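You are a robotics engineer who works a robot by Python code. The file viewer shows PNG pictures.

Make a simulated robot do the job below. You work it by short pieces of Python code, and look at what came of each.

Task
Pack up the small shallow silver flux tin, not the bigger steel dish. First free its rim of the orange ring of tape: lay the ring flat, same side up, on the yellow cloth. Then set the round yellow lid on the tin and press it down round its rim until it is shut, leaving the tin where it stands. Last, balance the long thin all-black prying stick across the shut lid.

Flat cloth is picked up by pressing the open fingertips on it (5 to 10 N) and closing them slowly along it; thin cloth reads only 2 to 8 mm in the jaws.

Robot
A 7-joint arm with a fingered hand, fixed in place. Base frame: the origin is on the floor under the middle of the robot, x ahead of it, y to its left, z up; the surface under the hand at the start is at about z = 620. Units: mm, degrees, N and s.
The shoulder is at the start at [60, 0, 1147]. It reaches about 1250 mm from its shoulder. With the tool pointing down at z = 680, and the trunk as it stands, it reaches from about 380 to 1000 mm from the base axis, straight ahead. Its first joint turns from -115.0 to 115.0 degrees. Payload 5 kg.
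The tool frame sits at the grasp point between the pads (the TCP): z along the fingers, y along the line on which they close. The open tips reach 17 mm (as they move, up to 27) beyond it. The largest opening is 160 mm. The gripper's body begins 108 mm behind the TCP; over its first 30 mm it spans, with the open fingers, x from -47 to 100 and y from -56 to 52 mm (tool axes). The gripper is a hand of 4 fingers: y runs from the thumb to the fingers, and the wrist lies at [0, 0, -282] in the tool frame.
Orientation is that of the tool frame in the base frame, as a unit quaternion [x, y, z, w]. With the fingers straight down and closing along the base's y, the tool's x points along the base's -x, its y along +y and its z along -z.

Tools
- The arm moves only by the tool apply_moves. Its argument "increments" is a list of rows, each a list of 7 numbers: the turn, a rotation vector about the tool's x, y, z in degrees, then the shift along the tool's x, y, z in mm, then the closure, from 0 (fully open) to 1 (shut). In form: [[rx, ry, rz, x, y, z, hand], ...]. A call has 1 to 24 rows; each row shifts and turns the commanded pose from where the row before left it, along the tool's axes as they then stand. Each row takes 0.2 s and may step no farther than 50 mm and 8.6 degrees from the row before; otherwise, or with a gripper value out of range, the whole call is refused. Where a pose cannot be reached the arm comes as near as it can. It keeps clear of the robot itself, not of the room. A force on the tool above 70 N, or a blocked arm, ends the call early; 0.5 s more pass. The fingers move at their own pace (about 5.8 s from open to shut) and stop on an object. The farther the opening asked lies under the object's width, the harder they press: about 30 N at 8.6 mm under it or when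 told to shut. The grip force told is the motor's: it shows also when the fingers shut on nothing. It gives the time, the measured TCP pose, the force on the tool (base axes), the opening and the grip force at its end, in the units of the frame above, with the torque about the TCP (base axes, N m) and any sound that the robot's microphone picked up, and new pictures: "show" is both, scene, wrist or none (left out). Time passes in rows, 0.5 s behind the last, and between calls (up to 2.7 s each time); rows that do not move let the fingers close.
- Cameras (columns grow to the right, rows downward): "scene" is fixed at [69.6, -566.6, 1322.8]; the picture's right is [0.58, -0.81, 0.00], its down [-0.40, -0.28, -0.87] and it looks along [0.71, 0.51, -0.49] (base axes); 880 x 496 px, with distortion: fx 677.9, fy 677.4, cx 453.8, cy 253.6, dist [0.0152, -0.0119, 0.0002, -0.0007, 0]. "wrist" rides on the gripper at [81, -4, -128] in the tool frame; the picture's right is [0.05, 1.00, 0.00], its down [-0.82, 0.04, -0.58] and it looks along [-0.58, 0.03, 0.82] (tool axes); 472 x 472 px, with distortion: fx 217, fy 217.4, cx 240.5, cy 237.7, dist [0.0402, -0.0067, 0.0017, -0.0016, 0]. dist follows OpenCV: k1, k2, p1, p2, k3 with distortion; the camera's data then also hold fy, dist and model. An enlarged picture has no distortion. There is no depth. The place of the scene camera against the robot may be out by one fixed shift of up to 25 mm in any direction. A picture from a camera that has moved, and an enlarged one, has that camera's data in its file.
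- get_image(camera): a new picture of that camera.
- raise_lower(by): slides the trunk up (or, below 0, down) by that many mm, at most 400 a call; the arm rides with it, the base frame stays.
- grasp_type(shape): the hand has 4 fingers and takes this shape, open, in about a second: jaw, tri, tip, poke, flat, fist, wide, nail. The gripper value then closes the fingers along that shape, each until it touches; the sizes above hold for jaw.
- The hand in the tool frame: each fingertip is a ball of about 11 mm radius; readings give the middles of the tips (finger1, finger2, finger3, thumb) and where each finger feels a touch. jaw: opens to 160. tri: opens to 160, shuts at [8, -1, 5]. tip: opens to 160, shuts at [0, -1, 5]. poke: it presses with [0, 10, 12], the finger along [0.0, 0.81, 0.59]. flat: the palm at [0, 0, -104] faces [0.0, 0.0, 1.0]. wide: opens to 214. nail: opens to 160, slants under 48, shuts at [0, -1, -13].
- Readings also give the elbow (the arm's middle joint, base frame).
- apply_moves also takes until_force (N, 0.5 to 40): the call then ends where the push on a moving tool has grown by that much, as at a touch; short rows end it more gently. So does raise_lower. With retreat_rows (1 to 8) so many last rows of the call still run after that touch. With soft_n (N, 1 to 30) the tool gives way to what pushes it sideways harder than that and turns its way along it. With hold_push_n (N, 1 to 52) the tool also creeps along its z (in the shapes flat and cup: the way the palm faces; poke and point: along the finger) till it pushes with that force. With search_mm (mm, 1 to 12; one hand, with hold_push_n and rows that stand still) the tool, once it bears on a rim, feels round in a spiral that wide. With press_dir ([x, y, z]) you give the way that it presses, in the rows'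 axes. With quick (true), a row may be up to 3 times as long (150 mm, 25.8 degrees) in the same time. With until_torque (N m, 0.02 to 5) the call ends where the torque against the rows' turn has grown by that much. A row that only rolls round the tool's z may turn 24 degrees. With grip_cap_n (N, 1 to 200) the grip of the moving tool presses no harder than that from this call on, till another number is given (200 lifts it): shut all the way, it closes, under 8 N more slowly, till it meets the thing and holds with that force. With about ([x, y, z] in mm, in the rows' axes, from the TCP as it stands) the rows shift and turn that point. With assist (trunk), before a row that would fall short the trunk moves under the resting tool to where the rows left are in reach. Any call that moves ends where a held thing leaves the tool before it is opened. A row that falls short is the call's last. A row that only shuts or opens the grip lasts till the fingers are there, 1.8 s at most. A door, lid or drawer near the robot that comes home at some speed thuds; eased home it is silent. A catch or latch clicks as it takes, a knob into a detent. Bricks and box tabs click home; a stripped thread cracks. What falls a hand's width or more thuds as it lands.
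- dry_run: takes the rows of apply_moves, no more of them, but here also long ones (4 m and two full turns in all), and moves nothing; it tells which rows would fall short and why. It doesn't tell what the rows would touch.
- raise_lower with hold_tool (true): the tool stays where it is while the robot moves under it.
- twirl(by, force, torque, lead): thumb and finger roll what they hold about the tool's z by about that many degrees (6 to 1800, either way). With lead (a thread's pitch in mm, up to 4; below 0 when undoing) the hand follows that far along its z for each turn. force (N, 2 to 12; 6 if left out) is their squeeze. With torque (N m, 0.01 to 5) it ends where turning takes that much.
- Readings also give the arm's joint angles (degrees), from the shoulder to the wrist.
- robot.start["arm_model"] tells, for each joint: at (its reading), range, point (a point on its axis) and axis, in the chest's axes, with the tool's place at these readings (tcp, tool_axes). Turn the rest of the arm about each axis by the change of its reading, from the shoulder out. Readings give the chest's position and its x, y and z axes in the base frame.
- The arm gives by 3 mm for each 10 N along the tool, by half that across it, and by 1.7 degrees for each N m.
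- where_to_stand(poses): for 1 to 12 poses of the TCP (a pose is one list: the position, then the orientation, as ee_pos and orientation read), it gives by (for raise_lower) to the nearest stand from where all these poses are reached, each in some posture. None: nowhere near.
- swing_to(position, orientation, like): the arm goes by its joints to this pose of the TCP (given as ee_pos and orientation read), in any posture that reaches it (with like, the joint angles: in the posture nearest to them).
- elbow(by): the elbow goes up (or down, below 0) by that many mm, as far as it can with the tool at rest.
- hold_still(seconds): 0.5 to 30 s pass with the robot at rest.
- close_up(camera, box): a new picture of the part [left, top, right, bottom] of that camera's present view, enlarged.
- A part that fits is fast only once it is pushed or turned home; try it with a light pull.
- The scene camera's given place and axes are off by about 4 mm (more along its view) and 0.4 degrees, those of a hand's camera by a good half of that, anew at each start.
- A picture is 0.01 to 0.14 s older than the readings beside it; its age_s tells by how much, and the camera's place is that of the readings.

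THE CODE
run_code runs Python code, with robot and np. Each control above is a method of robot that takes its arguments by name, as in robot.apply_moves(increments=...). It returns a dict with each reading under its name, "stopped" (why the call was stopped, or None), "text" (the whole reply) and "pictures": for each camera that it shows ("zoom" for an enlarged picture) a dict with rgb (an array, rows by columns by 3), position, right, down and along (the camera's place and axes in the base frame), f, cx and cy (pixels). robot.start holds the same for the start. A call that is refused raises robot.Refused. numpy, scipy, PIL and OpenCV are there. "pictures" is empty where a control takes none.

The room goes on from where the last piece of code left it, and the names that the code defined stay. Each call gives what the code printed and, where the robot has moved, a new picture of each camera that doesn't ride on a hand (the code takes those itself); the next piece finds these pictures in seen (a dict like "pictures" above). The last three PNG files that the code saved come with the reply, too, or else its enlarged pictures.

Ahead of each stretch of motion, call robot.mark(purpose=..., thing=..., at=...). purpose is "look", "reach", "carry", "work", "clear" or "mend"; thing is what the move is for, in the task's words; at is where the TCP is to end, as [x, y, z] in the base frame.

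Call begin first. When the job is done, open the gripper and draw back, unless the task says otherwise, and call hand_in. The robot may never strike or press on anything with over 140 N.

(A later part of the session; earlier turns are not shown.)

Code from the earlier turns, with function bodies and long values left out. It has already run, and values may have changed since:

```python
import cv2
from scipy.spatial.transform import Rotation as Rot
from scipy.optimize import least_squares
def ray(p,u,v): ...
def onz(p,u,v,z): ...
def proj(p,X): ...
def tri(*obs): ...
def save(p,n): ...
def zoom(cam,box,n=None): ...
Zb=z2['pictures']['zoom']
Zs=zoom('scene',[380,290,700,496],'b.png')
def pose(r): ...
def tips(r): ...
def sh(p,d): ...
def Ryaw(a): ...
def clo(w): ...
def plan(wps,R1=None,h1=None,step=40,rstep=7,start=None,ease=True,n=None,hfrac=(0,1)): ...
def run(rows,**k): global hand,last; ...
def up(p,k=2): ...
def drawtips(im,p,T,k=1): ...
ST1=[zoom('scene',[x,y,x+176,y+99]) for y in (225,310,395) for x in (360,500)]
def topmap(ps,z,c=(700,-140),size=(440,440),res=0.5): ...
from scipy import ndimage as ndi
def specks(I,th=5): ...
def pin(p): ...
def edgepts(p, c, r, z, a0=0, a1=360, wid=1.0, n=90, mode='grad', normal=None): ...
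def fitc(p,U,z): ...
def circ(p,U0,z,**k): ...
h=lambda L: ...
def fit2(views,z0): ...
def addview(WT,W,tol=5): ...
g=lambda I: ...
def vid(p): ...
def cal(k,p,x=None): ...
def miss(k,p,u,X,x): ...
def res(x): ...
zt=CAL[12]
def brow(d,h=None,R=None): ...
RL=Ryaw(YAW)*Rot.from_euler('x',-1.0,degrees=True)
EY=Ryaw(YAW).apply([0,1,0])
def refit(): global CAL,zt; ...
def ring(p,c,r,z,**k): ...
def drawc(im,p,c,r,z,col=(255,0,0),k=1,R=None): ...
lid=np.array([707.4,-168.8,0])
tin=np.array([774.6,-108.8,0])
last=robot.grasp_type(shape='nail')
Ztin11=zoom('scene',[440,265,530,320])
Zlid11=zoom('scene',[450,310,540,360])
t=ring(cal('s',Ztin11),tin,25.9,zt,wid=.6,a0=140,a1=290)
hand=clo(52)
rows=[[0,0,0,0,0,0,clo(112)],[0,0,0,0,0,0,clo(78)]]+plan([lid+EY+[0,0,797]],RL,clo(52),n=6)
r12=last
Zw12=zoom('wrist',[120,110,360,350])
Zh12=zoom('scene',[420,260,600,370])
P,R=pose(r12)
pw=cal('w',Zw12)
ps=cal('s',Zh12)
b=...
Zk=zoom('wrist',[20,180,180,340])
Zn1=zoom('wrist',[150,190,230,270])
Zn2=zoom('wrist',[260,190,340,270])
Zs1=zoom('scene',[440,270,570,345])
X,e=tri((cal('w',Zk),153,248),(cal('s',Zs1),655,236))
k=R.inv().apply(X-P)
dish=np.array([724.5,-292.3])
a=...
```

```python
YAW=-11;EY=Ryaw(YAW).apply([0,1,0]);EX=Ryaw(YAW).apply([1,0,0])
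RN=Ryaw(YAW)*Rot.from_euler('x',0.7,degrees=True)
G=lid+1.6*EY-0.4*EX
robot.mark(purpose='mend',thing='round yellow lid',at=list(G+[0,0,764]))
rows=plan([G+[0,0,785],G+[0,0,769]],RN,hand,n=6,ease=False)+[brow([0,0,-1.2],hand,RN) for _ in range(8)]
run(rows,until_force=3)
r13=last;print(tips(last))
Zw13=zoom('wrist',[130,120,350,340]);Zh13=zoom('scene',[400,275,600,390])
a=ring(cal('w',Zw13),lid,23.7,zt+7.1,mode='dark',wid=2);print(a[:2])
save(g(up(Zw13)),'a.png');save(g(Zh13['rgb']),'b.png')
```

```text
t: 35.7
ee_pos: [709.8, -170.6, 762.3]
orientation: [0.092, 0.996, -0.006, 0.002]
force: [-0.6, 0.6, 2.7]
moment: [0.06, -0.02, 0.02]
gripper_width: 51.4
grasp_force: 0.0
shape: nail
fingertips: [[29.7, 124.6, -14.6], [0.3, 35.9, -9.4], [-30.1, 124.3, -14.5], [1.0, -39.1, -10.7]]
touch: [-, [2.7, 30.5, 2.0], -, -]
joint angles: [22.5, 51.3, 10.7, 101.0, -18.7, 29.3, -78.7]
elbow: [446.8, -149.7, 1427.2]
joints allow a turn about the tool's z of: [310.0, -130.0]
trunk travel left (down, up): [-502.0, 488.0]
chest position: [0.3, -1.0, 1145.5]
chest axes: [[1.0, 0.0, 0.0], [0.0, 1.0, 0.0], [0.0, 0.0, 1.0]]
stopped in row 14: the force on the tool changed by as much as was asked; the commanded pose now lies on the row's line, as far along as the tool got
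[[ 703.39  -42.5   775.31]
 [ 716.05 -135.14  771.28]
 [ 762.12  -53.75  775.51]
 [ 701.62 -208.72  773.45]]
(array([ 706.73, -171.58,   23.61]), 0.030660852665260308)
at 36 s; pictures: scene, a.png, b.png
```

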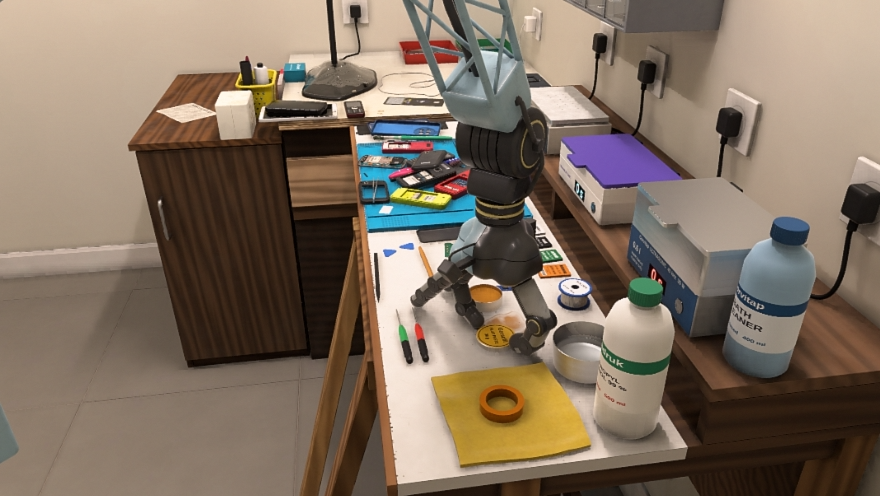

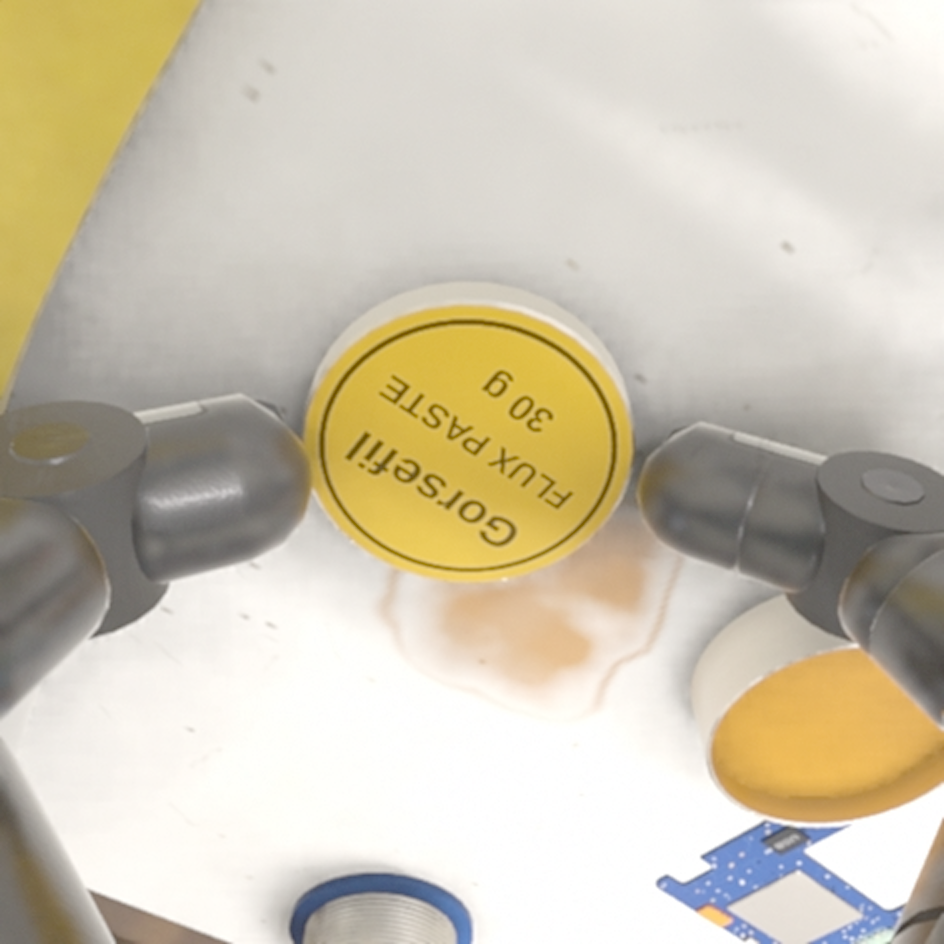

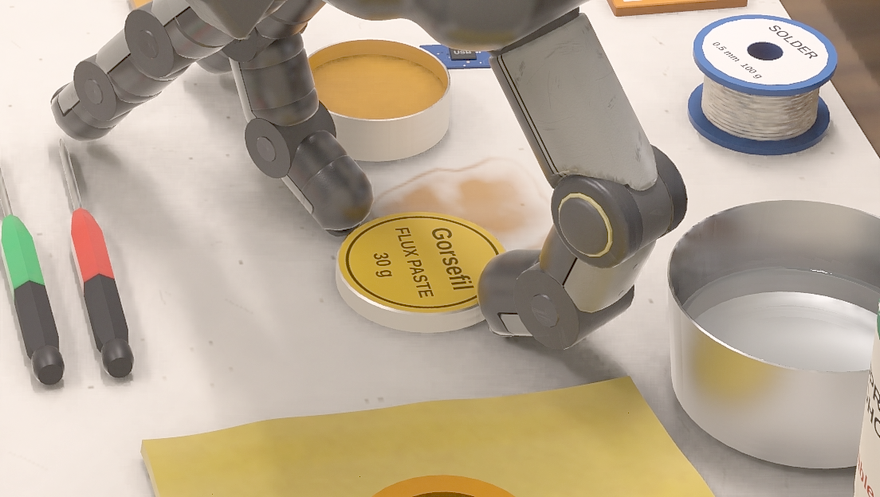

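```python
robot.mark(purpose='mend',thing='round yellow lid',at=[708,-170.4,761])
r_=brow(-1.8*EX,hand,RN);r_[0]=-0.7
RN=Ryaw(YAW)
run([r_,[0,0,0,0,0,0.8,clo(48)],[0,0,0,0,0,0,clo(48)],[0,0,0,0,0,0,clo(48)],[0,0,0,0,0,0,1.0],[0,0,0,0,0,0,1.0]],hold_push_n=3.5,grip_cap_n=5)
r14=last;print(tips(last))
Zw14=zoom('wrist',[130,120,350,340]);Zh14=zoom('scene',[400,275,600,390])
a=ring(cal('w',Zw14),lid,23.7,zt+7.1,mode='dark',wid=2);print(a[:2])
save(g(up(Zw14)),'a.png');save(g(Zh14['rgb']),'b.png')
```

```text
t: 37.4
ee_pos: [710.9, -169.5, 762.1]
orientation: [0.096, 0.995, 0.01, 0.004]
force: [1.1, 3.3, 6.2]
mean force: [0.07, 1.79, 5.17]
moment: [0.73, -0.11, 0.01]
gripper_width: 46.7
grasp_force: 5.1
shape: nail
fingertips: [[29.1, 110.0, -4.2], [0.0, 32.8, -10.9], [-29.8, 108.7, -3.1], [-0.3, -34.9, -13.0]]
touch: [[29.1, 109.5, 4.9], [1.9, 27.8, -1.0], [-30.2, 109.4, 4.6], [3.8, -27.1, -2.6]]
joint angles: [24.4, 51.6, 12.4, 100.7, -17.7, 29.4, -80.1]
elbow: [446.5, -164.6, 1421.8]
joints allow a turn about the tool's z of: [320.0, -130.0]
trunk travel left (down, up): [-502.0, 488.0]
chest position: [0.1, -0.8, 1145.5]
chest axes: [[1.0, 0.0002, 0.0002], [-0.0002, 1.0, -0.0002], [-0.0002, 0.0002, 1.0]]
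[[ 703.32  -56.07  768.4 ]
 [ 717.06 -137.52  773.68]
 [ 760.89  -68.58  767.63]
 [ 704.4  -204.06  774.38]]
(array([ 707.42, -171.63,   24.19]), 0.240020990886876)
at 37 s; pictures: scene, a.png, b.png
```

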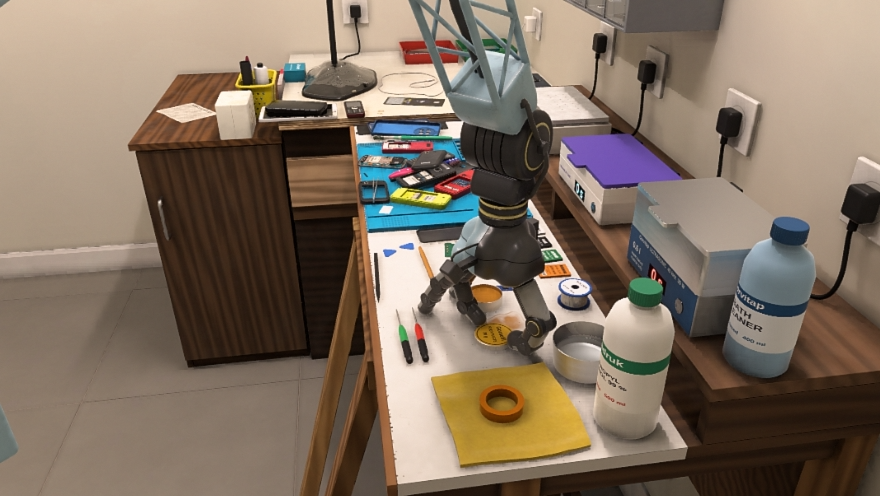

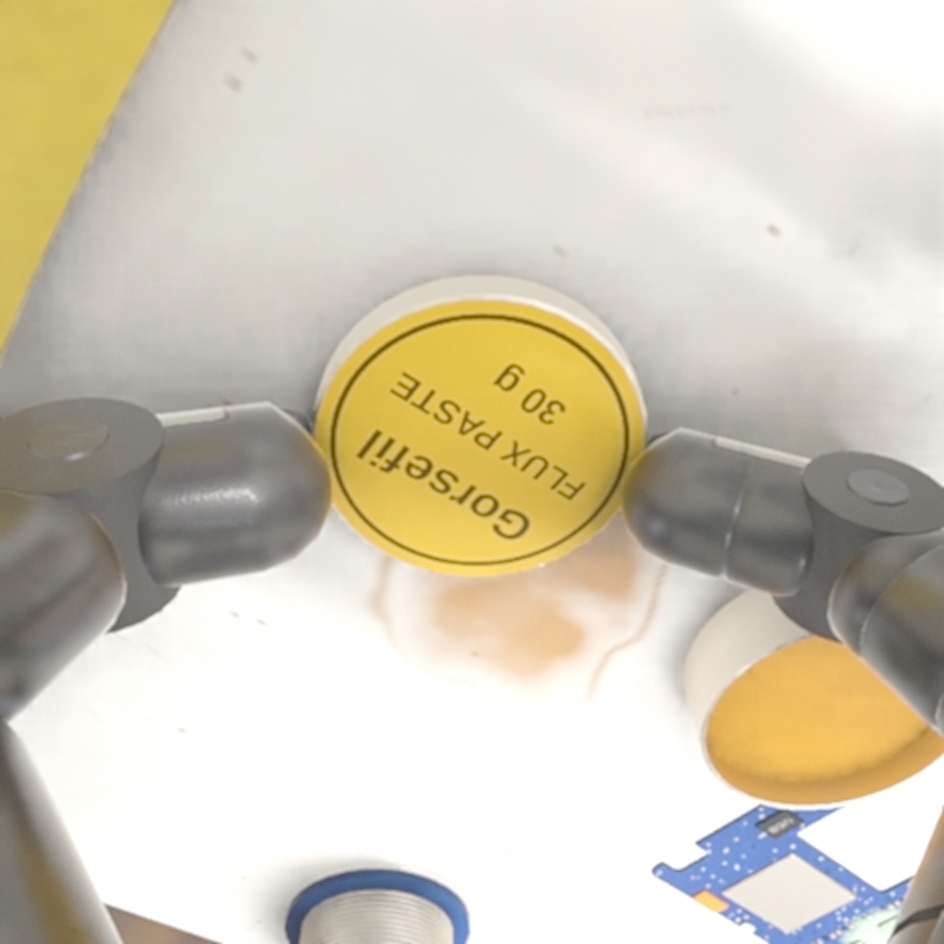

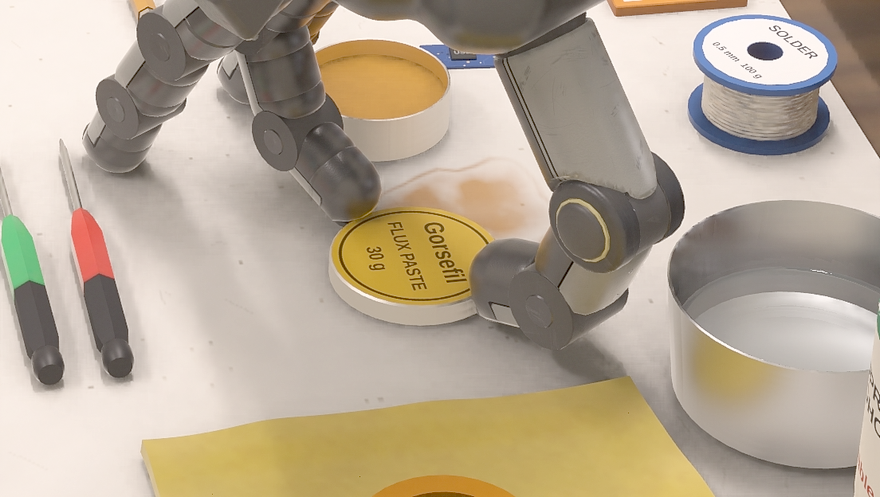

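```python
RR=23.69
def ringpts(p,seed=None):
    I=p['rgb'];hsv=cv2.cvtColor(I,cv2.COLOR_RGB2HSV)
    m=((hsv[...,0]>=19)&(hsv[...,0]<=29)&(hsv[...,1]>140)&(hsv[...,2]>50)).astype('u1')
    m=cv2.morphologyEx(m,cv2.MORPH_CLOSE,np.ones((7,7),'u1'));return m
def c3(x,r,a):
    Rr=Rot.from_rotvec(np.radians([x[3],x[4],0]));return x[:3]+Rr.apply(np.c_[r*np.cos(a),r*np.sin(a),0*(a*r)])
def dark3(p,x,wid,n=120):
    im=cv2.GaussianBlur(p['rgb'].astype('f4'),(0,0),0.7);out=[];N=int(wid*20)*2+41
    for a in np.linspace(0,2*np.pi,n,endpoint=False):
        U=proj(p,c3(x,RR+np.linspace(-wid-1,wid+1,N),a))
        if U.min()<1 or U[:,0].max()>im.shape[1]-2 or U[:,1].max()>im.shape[0]-2: continue
        v=np.stack([ndi.map_coordinates(im[...,k],[U[:,1],U[:,0]],order=1) for k in range(3)],1)
        y=ndi.gaussian_filter1d(v[:,0]+v[:,1]-2*v[:,2],3)
        sc=np.minimum(y[:-40],y[40:])-y[20:-20];k=sc.argmax()
        if sc[k]>0.4*max(y[k],y[k+40]) and min(y[k],y[k+40])>90:
            wv=np.clip(min(y[k],y[k+40])*.8-y[k:k+41],0,None);out.append((U[k:k+41]*wv[:,None]).sum(0)/wv.sum())
    return np.array(out)
def lidpose(ps,x0,wids=(3,1.2,.5)):
    x=np.array(x0,float)
    for wid in wids:
        Us=[dark3(p,x,wid) for p in ps];rays=[(p['position'],np.array([ray(p,*u)[1] for u in U])) for p,U in zip(ps,Us)]
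        def f(x):
            nrm=Rot.from_rotvec(np.radians([x[3],x[4],0])).apply([0,0,1]);r=[]
            for o,d in rays:
                X=o+d*(((x[:3]-o)@nrm)/(d@nrm))[:,None];r.append(np.linalg.norm(X-x[:3],axis=1)-RR)
            return np.concatenate(r)
        x=least_squares(f,x,loss='soft_l1',f_scale=.3).x
        s=least_squares(f,x,loss='cauchy',f_scale=.1);x=s.x
    return x,round(float(np.median(abs(s.fun))),3),[len(U) for U in Us]
pw,ps=cal('w',Zw14),cal('s',Zh14)
x=lidpose([pw,ps],[706.5,-171,769,0,0]);print(x,lidpose([pw],x[0]),lidpose([ps],x[0]))
P,R=pose(last);print(R.inv().apply(x[0][:3]-P))
```

```text
(array([ 707.54, -168.74,  768.92,   -0.12,    1.  ]), 0.025, [36, 58]) (array([ 708.29, -169.29,  768.05,   -0.2 ,    0.66]), 0.008, [57]) (array([ 708.2 , -168.3 ,  768.35,   -0.08,    0.9 ]), 0.007, [56])
[ 3.41  0.25 -6.84]
at 37 s; pictures: none, as the robot has not moved
```

```python
tin=np.array([774.55,-108.72,0]);ZR=zt+15.8
Lt=R.inv().apply(x[0][:3]-P)
YAW=-5.5;EY=Ryaw(YAW).apply([0,1,0]);EX=Ryaw(YAW).apply([1,0,0])
RC=Ryaw(YAW)*Rot.from_euler('x',-1.0,degrees=True)
G=tin+[0,0,ZR+7+8]-RC.apply(Lt);print(G)
robot.mark(purpose='carry',thing='round yellow lid',at=list(G-[0,0,9]))
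rows=[brow([0,0,d],1.0,RN) for d in (3,6,8)]
P1=P+[0,0,15.5]
rows+=plan([P1+[0,0,20],G+[0,0,12],G],RC,1.0,step=18,start=(P1,RN))
run(rows)
r15=last
Zw15=zoom('wrist',[170,140,310,280]);Zh15=zoom('scene',[435,250,535,320])
P,R=pose(last);pw,ps=cal('w',Zw15),cal('s',Zh15)
save(g(up(Zw15)),'a.png');save(g(Zh15['rgb']),'b.png')
x=lidpose([pw,ps],[*(P+R.apply(Lt)),0,0]);print(x,lidpose([pw],x[0]),lidpose([ps],x[0]));print(R.inv().apply(x[0][:3]-P))
```

```text
[ 777.93 -109.17  784.84]
t: 40.6
ee_pos: [775.6, -111.6, 785.2]
orientation: [0.047, 0.999, 0.007, 0.002]
force: [-0.1, 0.4, -0.3]
moment: [-0.05, 0.01, -0.01]
gripper_width: 46.4
grasp_force: 5.1
shape: nail
fingertips: [[30.2, 102.6, 0.2], [0.0, 32.8, -10.9], [-30.1, 101.9, 1.5], [-0.3, -34.9, -13.0]]
touch: [-, [5.6, 27.2, -1.3], -, [1.9, -28.1, -1.8]]
joint angles: [19.3, 53.4, 14.6, 92.1, -18.2, 36.6, -80.3]
elbow: [463.7, -130.8, 1410.3]
joints allow a turn about the tool's z of: [310.0, -120.0]
trunk travel left (down, up): [-502.0, 488.0]
chest position: [0.5, -0.9, 1145.5]
chest axes: [[1.0, 0.0, -0.0002], [0.0, 1.0, 0.0], [0.0002, 0.0, 1.0]]
(array([ 772.95, -110.81,  789.46,    1.39,    2.39]), 0.097, [120, 57]) (array([ 773.23, -110.72,  788.82,    0.79,    1.53]), 0.006, [120]) (array([ 773.14, -111.64,  789.86,    0.86,    1.36]), 0.006, [89])
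[ 2.7   0.59 -4.26]
at 41 s; pictures: scene, a.png, b.png
```

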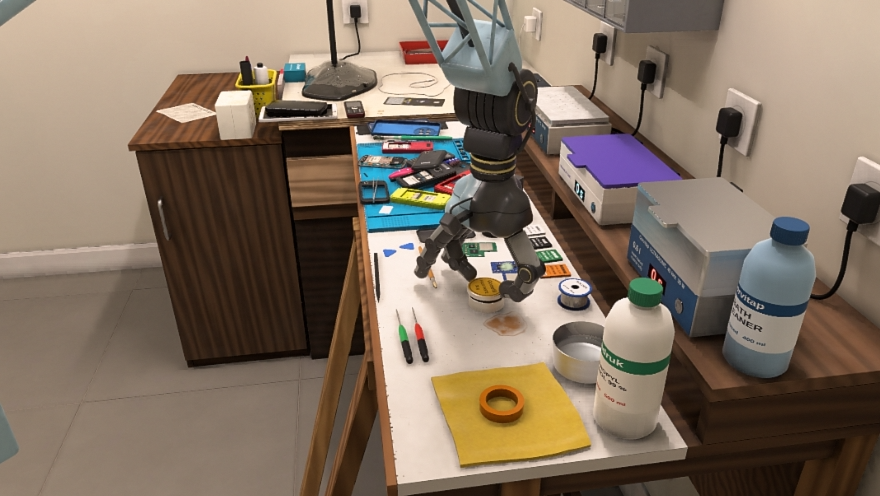

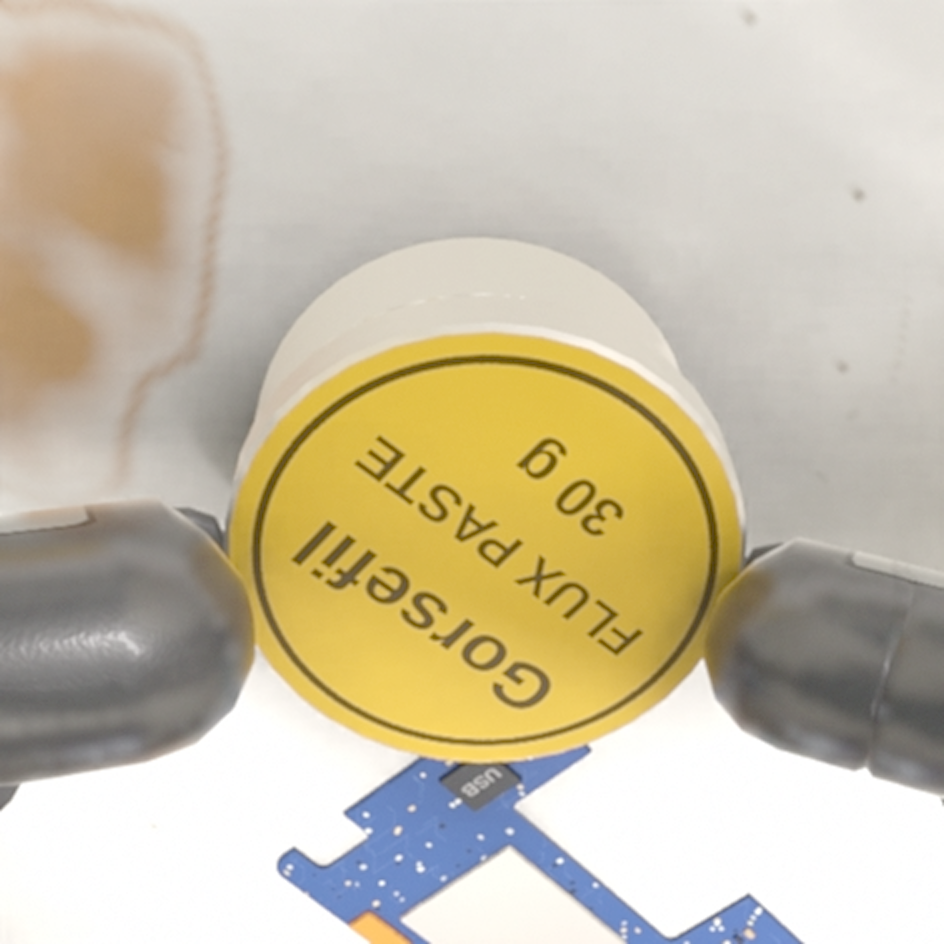

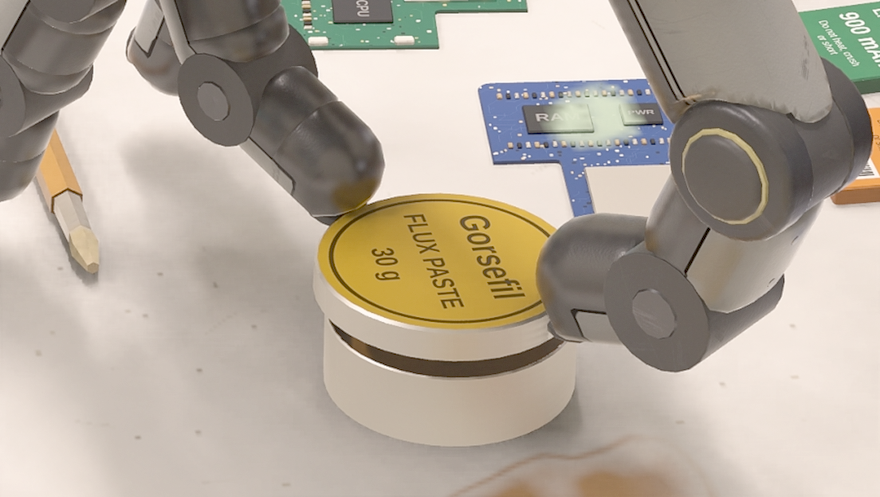

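```python
Bref,fref=topmap([cal('s',p) for p in ST1],zt,c=(750,-110),size=(340,340));sref=specks(Bref,4)
def adj(p,y):
    q=dict(p);M=np.stack([p['right'],p['down'],p['along']],1)
    q['position']=p['position']+y[:3];q['right'],q['down'],q['along']=(M@Rot.from_rotvec(np.radians(y[3:])).as_matrix()).T;return q
def register():
    WT=[cal('w',zoom('wrist',[x,y,x+125,y+125])) for y in (10,120,225) for x in (60,170,280)]
    A,_=topmap(WT,zt,c=(750,-110),size=(340,340));M=[]
    for a in specks(A,4):
        d=np.linalg.norm(sref-a,axis=1);k=d.argmin()
        if d[k]<6: M.append((a,sref[k]))
    M=np.array(M);H,inl=cv2.estimateAffinePartial2D(M[:,0].astype('f4'),M[:,1].astype('f4'),ransacReprojThreshold=.7);M=M[inl[:,0]>0]
    p=WT[0];U=proj(p,fref(M[:,0,0],M[:,0,1]));X=fref(M[:,1,0],M[:,1,1])
    f=lambda y:np.r_[(np.array([onz(adj(p,y),*u,zt) for u in U])-X)[:,:2].ravel()/.12,y[:3]/.7,y[3:]/.12]
    s=least_squares(f,np.zeros(6));print('reg',len(M),s.x,np.std(s.fun));return s.x
y=register();pw=adj(cal('w',Zw15),y)
x=lidpose([pw,ps],x[0],wids=(1,.5));print(x,lidpose([pw],x[0]),lidpose([ps],x[0]))
print('tin w',ring(pw,tin,26,zt,wid=1,a0=115,a1=235)[:2],'tin s',ring(ps,tin,26,zt,wid=.6,a0=140,a1=290)[:2])
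```

```text
reg 20 [ 0.11 -0.94  0.48 -0.14  0.2  -0.13] 0.7521205182645628
(array([ 773.78, -111.18,  789.37,    0.88,    1.31]), 0.022, [120, 90]) (array([ 773.68, -111.16,  789.52,    0.86,    1.38]), 0.006, [120]) (array([ 773.14, -111.64,  789.86,    0.86,    1.35]), 0.006, [89])
tin w (array([ 777.72, -110.59,   29.  ]), 0.1731190363373063) tin s (array([ 773.51, -109.16,   25.54]), 0.2640543038940759)
at 41 s; pictures: 130_zoom.png, 131_zoom.png, 132_zoom.png
```

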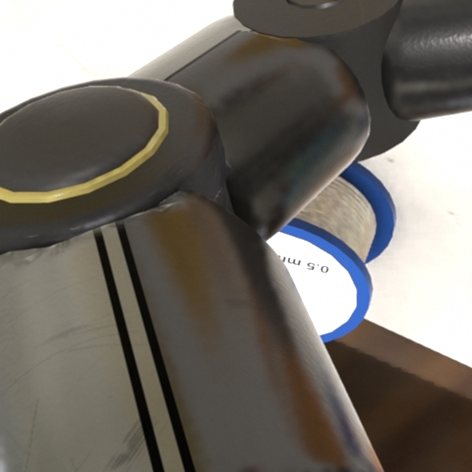

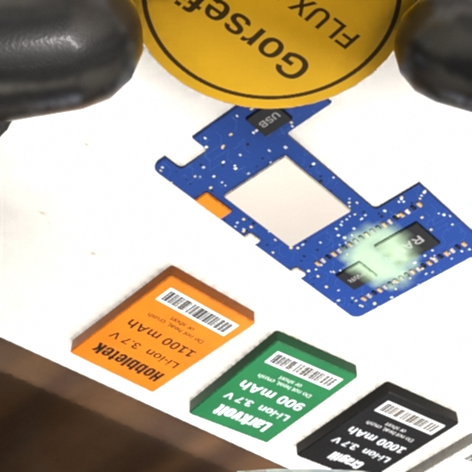

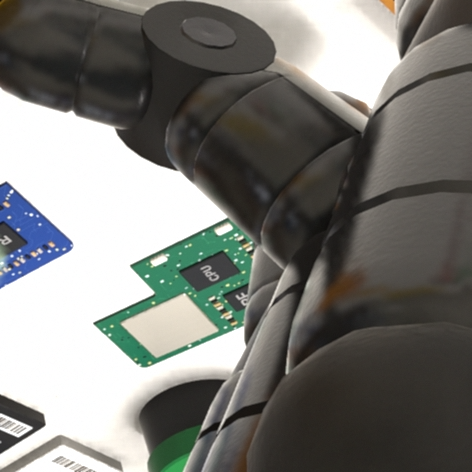

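```python
tin=np.array([774.5,-108.75,0])
def corr(x,ztop,n=3,gain=1.0):
    P,R=pose(last);dR=Rot.from_rotvec(np.radians([-x[3]*gain,-x[4]*gain,0]))
    tgt=np.r_[x[:2]+(tin[:2]-x[:2])*gain,ztop]
    return plan([tgt+dR.apply(P-x[:3])],dR*R,hand,n=n,ease=False)
def measure(x0):
    global Zw_,Zh_
    y=register();Zw_=zoom('wrist',[170,140,310,280]);Zh_=zoom('scene',[435,250,535,320])
    pw,ps=adj(cal('w',Zw_),y),cal('s',Zh_)
    x=lidpose([pw,ps],x0);print(x,lidpose([pw],x[0]),lidpose([ps],x[0]));print('offset',x[0][:2]-tin[:2],'top over rim',x[0][2]-ZR)
    save(drawc(g(up(Zw_)),pw,tin,26,zt,k=2),'a.png');save(drawc(g(Zh_['rgb']),ps,tin,26,zt),'b.png');return x[0]
robot.mark(purpose='carry',thing='round yellow lid',at=[776.5,-109,779])
run(corr(x[0],785.6))
xl=measure([*tin[:2],785.6,0,0])
```

```text
t: 41.7
ee_pos: [776.8, -109.3, 781.0]
orientation: [0.047, 0.999, 0.002, 0.012]
force: [1.1, 0.2, -0.4]
moment: [-0.04, 0.0, -0.02]
gripper_width: 46.4
grasp_force: 4.8
shape: nail
fingertips: [[30.2, 102.6, 0.2], [0.0, 32.8, -10.9], [-30.1, 101.9, 1.5], [-0.3, -34.9, -13.0]]
touch: [-, [4.4, 26.4, -1.2], -, [2.9, -27.1, -1.0]]
joint angles: [18.4, 53.2, 13.7, 93.0, -18.8, 34.6, -79.1]
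elbow: [466.2, -124.8, 1414.2]
joints allow a turn about the tool's z of: [310.0, -120.0]
trunk travel left (down, up): [-502.0, 488.0]
chest position: [0.3, -0.8, 1145.5]
chest axes: [[1.0, 0.0, 0.0], [0.0, 1.0, -0.0001], [0.0, 0.0001, 1.0]]
reg 18 [-0.09  0.55 -0.36  0.03  0.05  0.02] 0.5149339142737818
(array([ 774.5 , -107.95,  785.75,    0.04,    0.38]), 0.03, [120, 90]) (array([ 774.38, -107.92,  785.9 ,    0.04,    0.43]), 0.007, [120]) (array([ 773.93, -108.39,  786.2 ,    0.01,    0.41]), 0.008, [89])
offset [-0.   0.8] top over rim 9.069480036958566
at 42 s; pictures: scene, a.png, b.png
```

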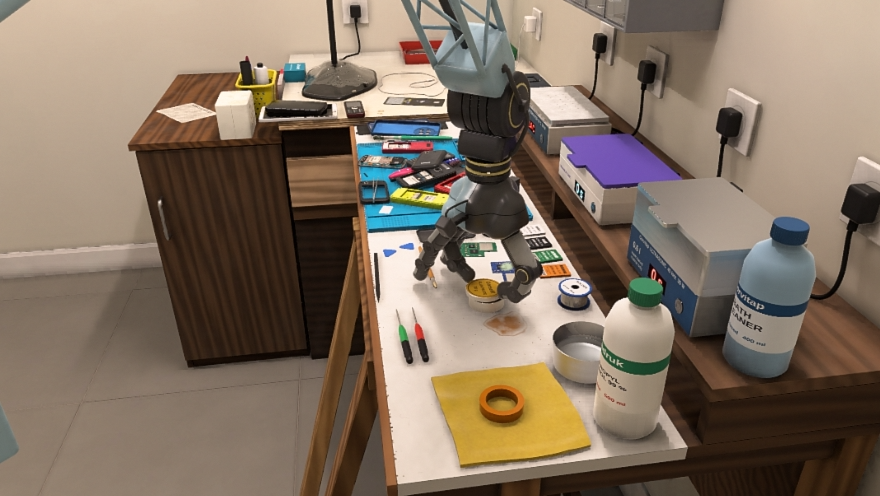

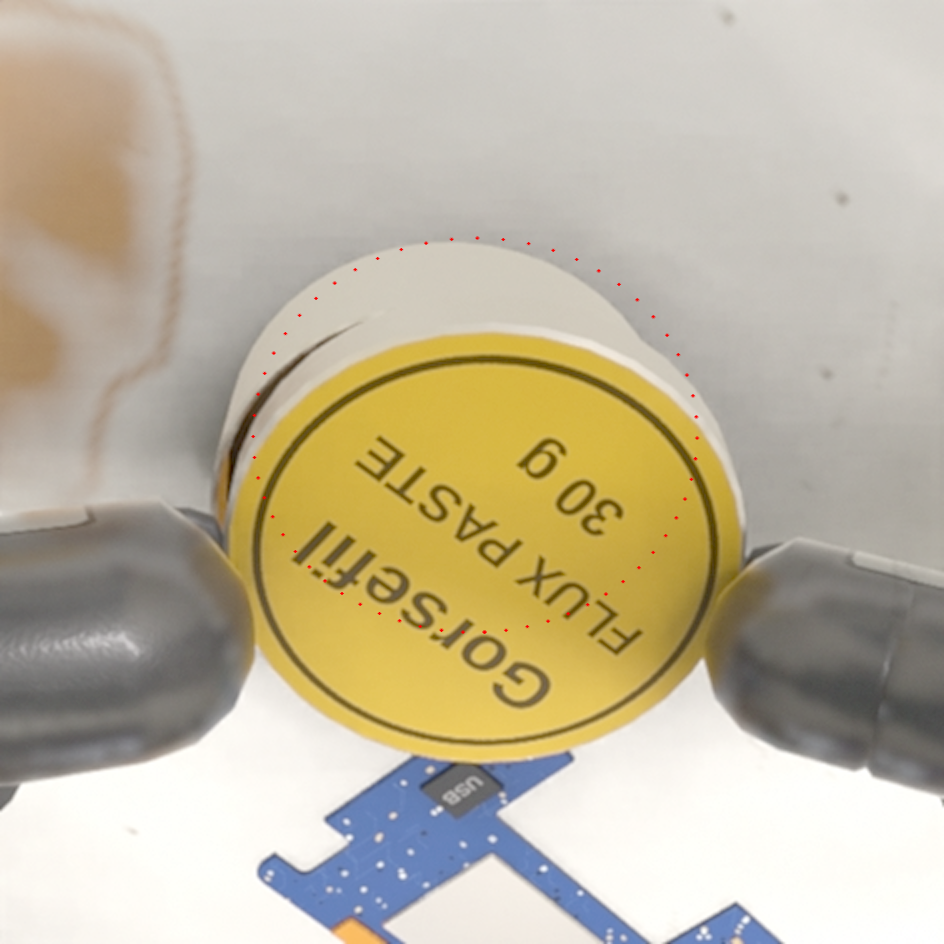

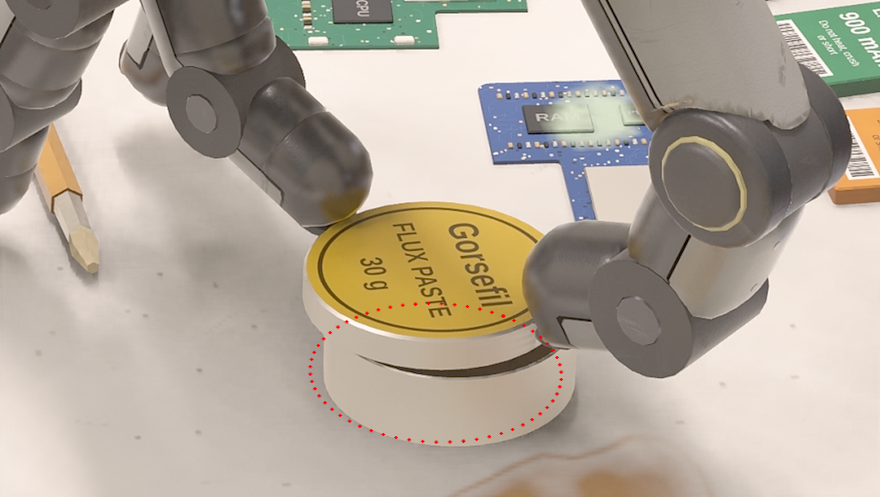

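```python
def tinfit(p,c,a0,a1):
    c=np.array(c[:2],float)
    for wid in (1.5,.6):
        U=edgepts(p,c,26,zt,a0,a1,wid=wid);X=np.array([onz(p,*u,zt)[:2] for u in U])
        s=least_squares(lambda c:np.linalg.norm(X-c,axis=1)-26.0,c,loss='cauchy',f_scale=.2);c=s.x
    return c,round(float(np.median(abs(s.fun))),3),len(U)
pw=adj(cal('w',Zw_),np.array([-0.09,0.55,-0.36,0.03,0.05,0.02]));ps=cal('s',Zh_)
print(tinfit(pw,[774.7,-112.5],120,250),tinfit(ps,[774.7,-112.5],135,290))
print('earlier',tinfit(cal('s',Ztin11),tin,135,290),tinfit(cal('s',Zh14),tin,200,290),tinfit(cal('s',Zh15),[774.7,-112.5],135,290))
c=tinfit(ps,[774.7,-112.5],135,290)[0]
save(drawc(drawc(g(Zh_['rgb']),ps,c,26,zt),ps,c,25.6,ZR),'a.png');save(drawc(drawc(g(up(Zw_)),pw,c,26,zt,k=2),pw,c,25.6,ZR,k=2),'b.png')
```

```text
(array([ 774.81, -111.74]), 0.027, 90) (array([ 774.92, -111.83]), 0.039, 90)
earlier (array([ 774.42, -108.8 ]), 0.019, 90) (array([ 774.6, -108.6]), 0.059, 90) (array([ 774.92, -111.83]), 0.037, 90)
at 42 s; pictures: a.png, b.png
```

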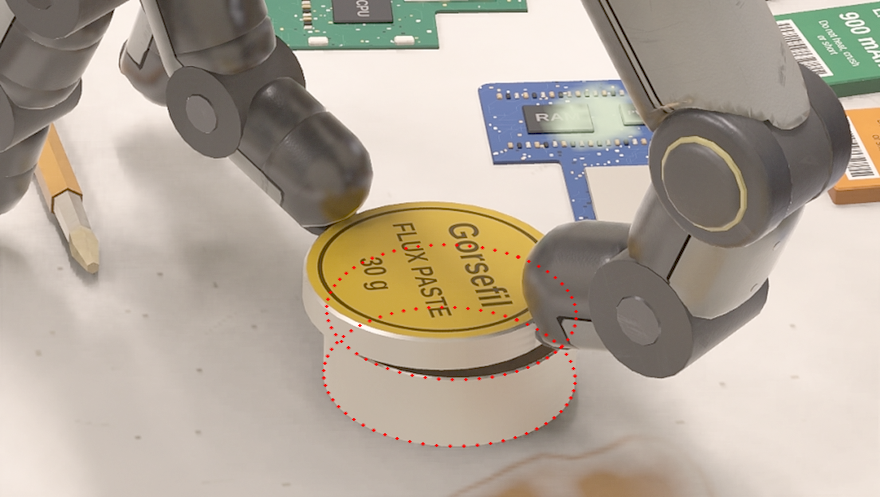

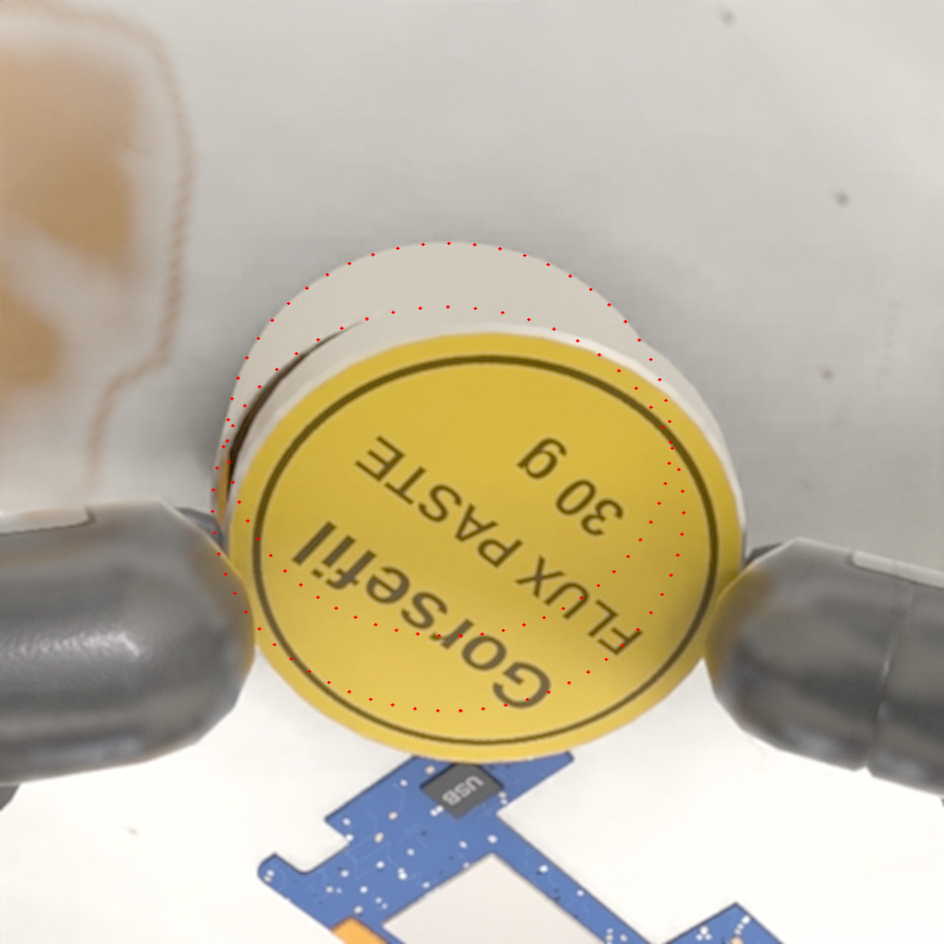

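```python
tin=np.array([774.9,-111.8,0])
robot.mark(purpose='carry',thing='round yellow lid',at=[777,-113,778])
run(corr(xl,784.8,n=2))
xl=measure([*tin[:2],784.8,0,0]);print(tinfit(cal('s',Zh_),tin,135,290))
```

```text
t: 42.5
ee_pos: [778.3, -112.9, 780.3]
orientation: [0.047, 0.999, 0.001, 0.019]
force: [0.1, 0.3, 0.2]
moment: [-0.01, -0.03, 0.01]
gripper_width: 46.4
grasp_force: 5.4
shape: nail
fingertips: [[30.2, 102.6, 0.2], [0.0, 32.8, -10.9], [-30.1, 101.9, 1.5], [-0.3, -34.9, -13.0]]
touch: [-, [5.6, 27.6, -0.6], -, [2.7, -26.4, -1.2]]
joint angles: [18.6, 53.2, 13.6, 93.3, -19.1, 33.6, -79.2]
elbow: [464.5, -128.1, 1411.1]
joints allow a turn about the tool's z of: [310.0, -120.0]
trunk travel left (down, up): [-502.0, 488.0]
chest position: [0.3, -0.9, 1145.5]
chest axes: [[1.0, 0.0, 0.0], [0.0, 1.0, 0.0], [0.0, 0.0, 1.0]]
reg 20 [ 0.17 -0.06  0.52 -0.08  0.01  0.13] 0.5633456809843055
(array([ 775.87, -111.68,  784.37,   -0.09,   -0.33]), 0.025, [120, 90]) (array([ 775.76, -111.66,  784.51,   -0.04,   -0.27]), 0.008, [120]) (array([ 775.28, -112.1 ,  784.82,   -0.12,   -0.29]), 0.007, [89])
offset [0.97 0.12] top over rim 7.685172389716968
(array([ 774.92, -111.83]), 0.038, 90)
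at 43 s; pictures: scene, a.png, b.png
```

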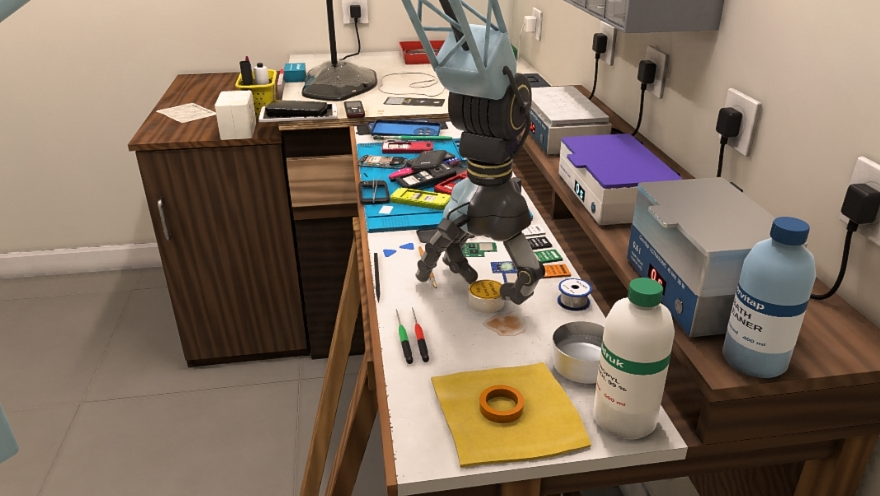

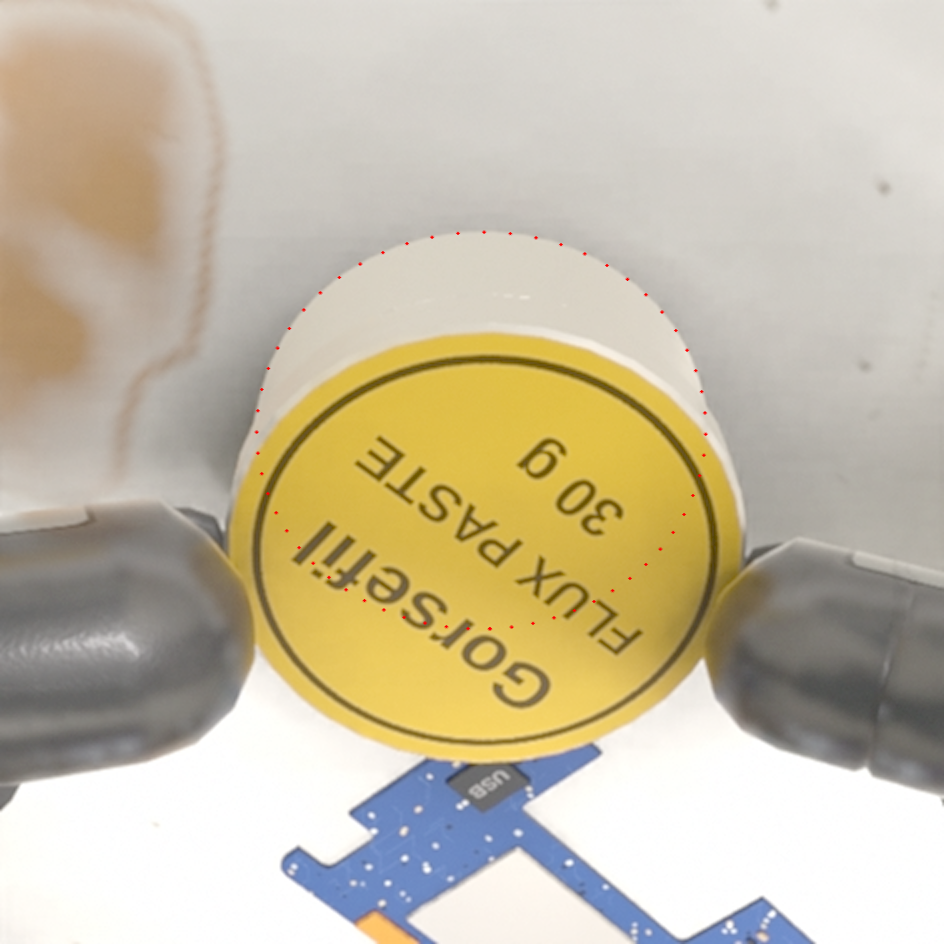

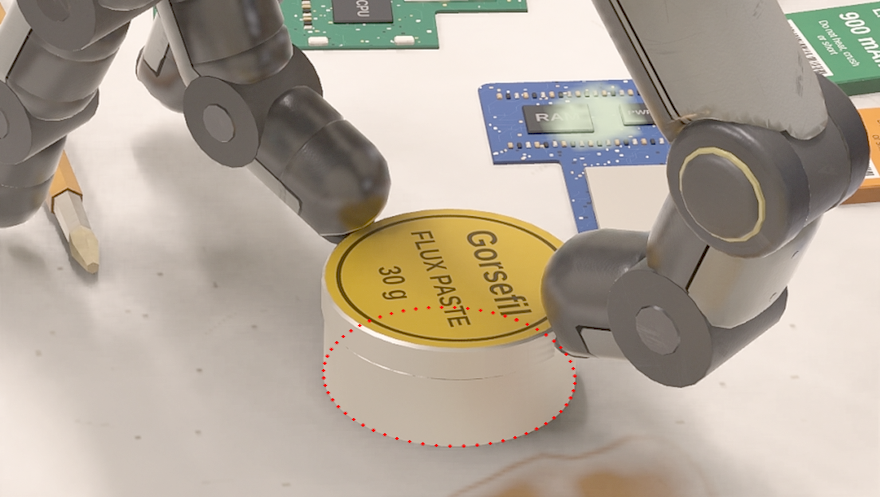

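```python
robot.mark(purpose='carry',thing='round yellow lid',at=[777.5,-113,775])
run([brow([-.8,-.1,-.3])]+[brow([0,0,-.9]) for _ in range(10)],until_force=4)
xl=measure([*tin[:2],last['ee_pos'][2]+4.6,0,0]);print(tinfit(cal('s',Zh_),tin,135,290))
```

```text
t: 45.4
ee_pos: [777.4, -113.0, 774.2]
orientation: [0.047, 0.999, 0.001, 0.019]
force: [-0.2, -0.4, 1.7]
moment: [-0.01, 0.01, 0.01]
gripper_width: 47.0
grasp_force: 4.5
shape: nail
fingertips: [[30.2, 102.6, 0.2], [0.3, 33.4, -12.1], [-30.1, 101.9, 1.5], [-0.3, -34.9, -13.0]]
touch: [-, [3.3, 26.9, -1.9], -, [2.5, -27.2, -1.1]]
joint angles: [18.5, 53.7, 13.4, 93.2, -19.2, 33.2, -79.1]
elbow: [466.2, -125.4, 1406.4]
joints allow a turn about the tool's z of: [310.0, -120.0]
trunk travel left (down, up): [-502.0, 488.0]
chest position: [0.4, -0.9, 1145.4]
chest axes: [[1.0, 0.0, -0.0001], [0.0, 1.0, 0.0], [0.0001, 0.0, 1.0]]
stopped in row 11: the force on the tool changed by as much as was asked; the commanded pose now lies on the row's line, as far along as the tool got
reg 22 [ 0.44 -0.02 -0.63 -0.11  0.1   0.06] 0.6729434295428809
(array([ 775.07, -111.92,  779.13,    0.08,    0.1 ]), 0.027, [120, 89]) (array([ 774.99, -111.89,  779.21,    0.08,    0.13]), 0.007, [120]) (array([ 774.59, -112.29,  779.52,    0.04,    0.12]), 0.006, [89])
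offset [ 0.17 -0.12] top over rim 2.446144234776966
(array([ 774.93, -112.1 ]), 0.029, 90)
at 45 s; pictures: scene, a.png, b.png
```

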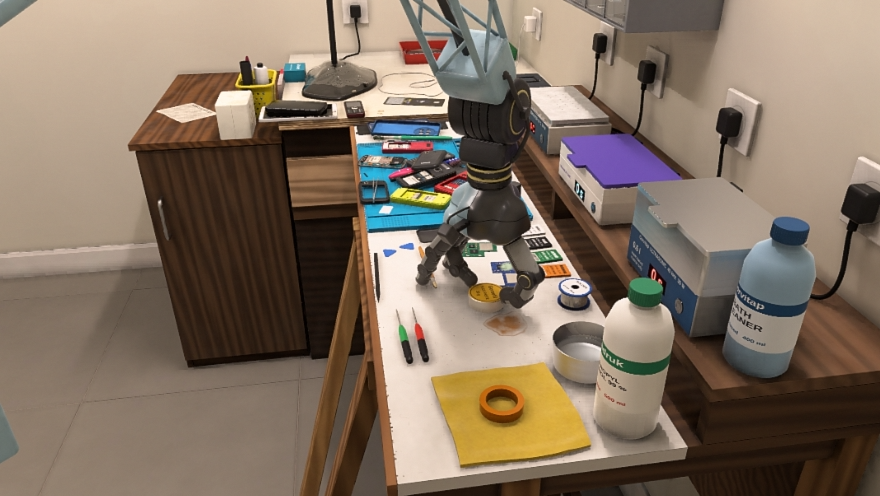

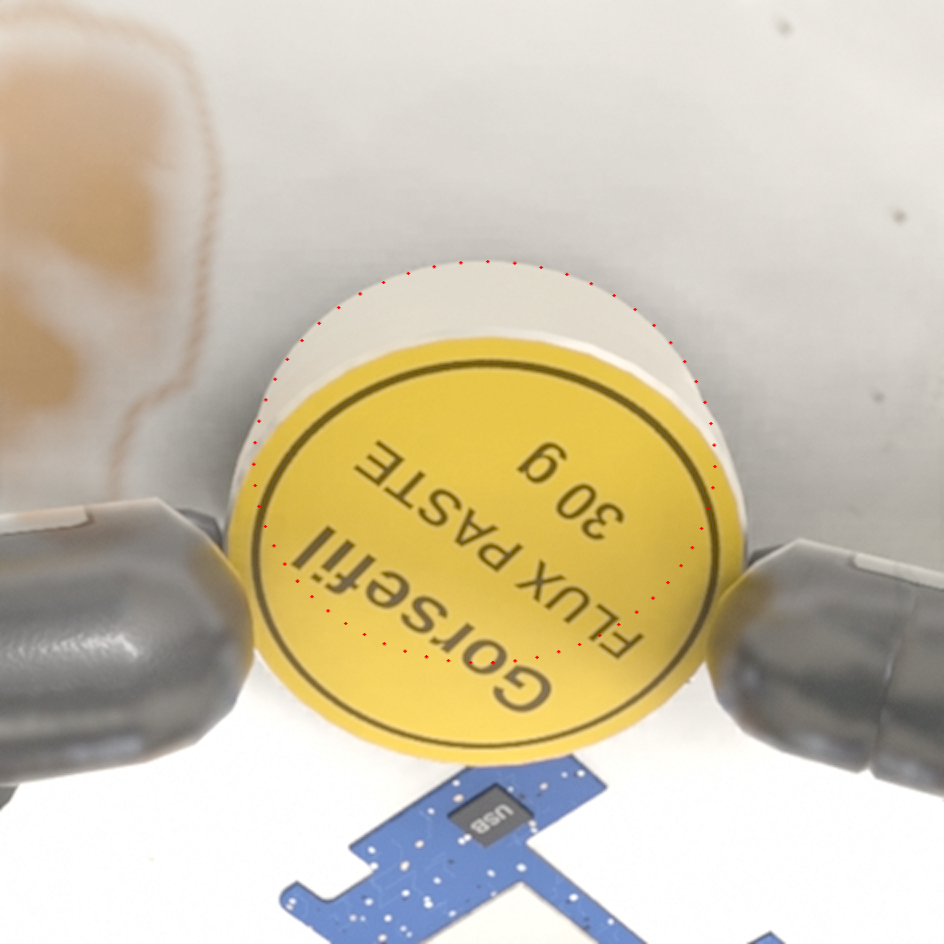

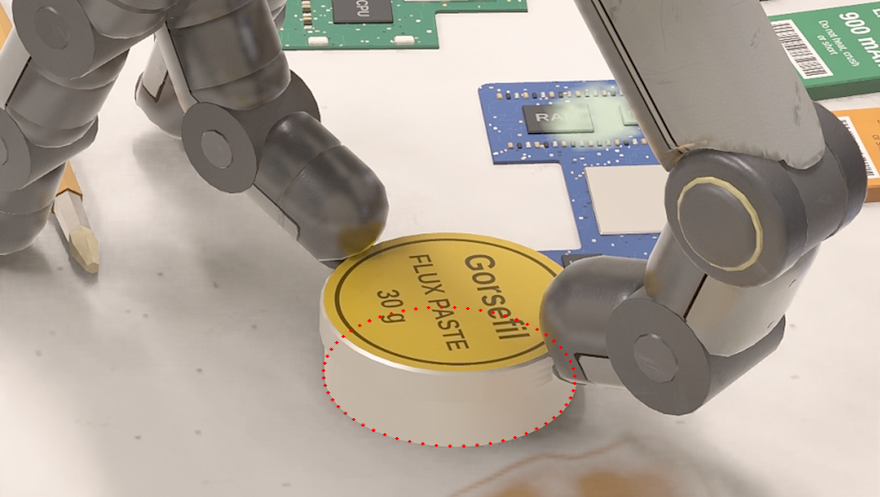

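```python
tin=np.array([775.0,-112.0,0])
robot.mark(purpose='work',thing='round yellow lid',at=list(tin+[0,0,779]))
RP=Ryaw(YAW)*Rot.from_euler('x',-0.3,degrees=True)
P,R=pose(last)
hand=clo(53)
rows=[[0,0,0,0,0,0,clo(53)]]+plan([P+[0,0,10],tin+0.4*EY+[0,0,787]],RP,clo(53),n=3)+[[0,0,0,0,0,0,clo(35)]]
run(rows)
P,R=pose(last);d=(tin+0.4*EY-P);d[2]=-3
run([brow(d)]+[brow([0,0,-1.5]) for _ in range(5)],until_force=4)
xl=measure([*tin[:2],779.1,0,0]);print(tinfit(cal('s',Zh_),tin,135,290))
```

```text
t: 48.5
ee_pos: [773.9, -111.9, 785.3]
orientation: [0.047, 0.999, 0.004, -0.001]
force: [0.3, 1.1, -0.2]
moment: [-0.01, 0.0, 0.02]
gripper_width: 35.5
grasp_force: 0.1
shape: nail
fingertips: [[30.8, 121.8, -12.9], [0.0, 27.6, -12.3], [-30.2, 124.0, -14.6], [0.1, -30.6, -13.4]]
joint angles: [18.9, 53.4, 14.3, 92.0, -18.5, 37.2, -79.9]
elbow: [467.6, -127.3, 1409.6]
joints allow a turn about the tool's z of: [310.0, -120.0]
trunk travel left (down, up): [-502.0, 488.0]
chest position: [0.4, -0.9, 1145.5]
chest axes: [[1.0, 0.0, -0.0001], [0.0, 1.0, 0.0], [0.0001, 0.0, 1.0]]
t: 49.9
ee_pos: [775.6, -111.4, 776.8]
orientation: [0.047, 0.999, 0.004, -0.001]
force: [-0.2, 0.2, 0.9]
moment: [0.02, 0.02, -0.01]
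gripper_width: 35.0
grasp_force: 0.0
shape: nail
fingertips: [[28.9, 124.6, -15.0], [0.4, 27.5, -11.6], [-30.0, 124.5, -13.5], [0.7, -30.9, -14.0]]
touch: [-, [-1.1, 21.1, -1.2], -, -]
joint angles: [18.7, 54.2, 14.1, 91.6, -18.7, 36.7, -79.7]
elbow: [470.0, -128.9, 1404.9]
joints allow a turn about the tool's z of: [310.0, -120.0]
trunk travel left (down, up): [-502.0, 488.0]
chest position: [0.4, -0.9, 1145.5]
chest axes: [[1.0, 0.0, -0.0001], [0.0, 1.0, 0.0], [0.0001, 0.0, 1.0]]
reg 22 [-0.35  0.25  0.65  0.05  0.03  0.04] 0.5235792291518194
(array([ 774.99, -111.67,  779.28,   -0.5 ,    0.07]), 0.02, [89, 73]) (array([ 774.95, -111.65,  779.34,   -0.51,    0.06]), 0.005, [89]) (array([ 774.45, -112.08,  779.72,   -0.53,    0.09]), 0.006, [74])
offset [-0.01  0.33] top over rim 2.5985950675110416
(array([ 774.98, -112.01]), 0.026, 90)
at 50 s; pictures: scene, a.png, b.png
```

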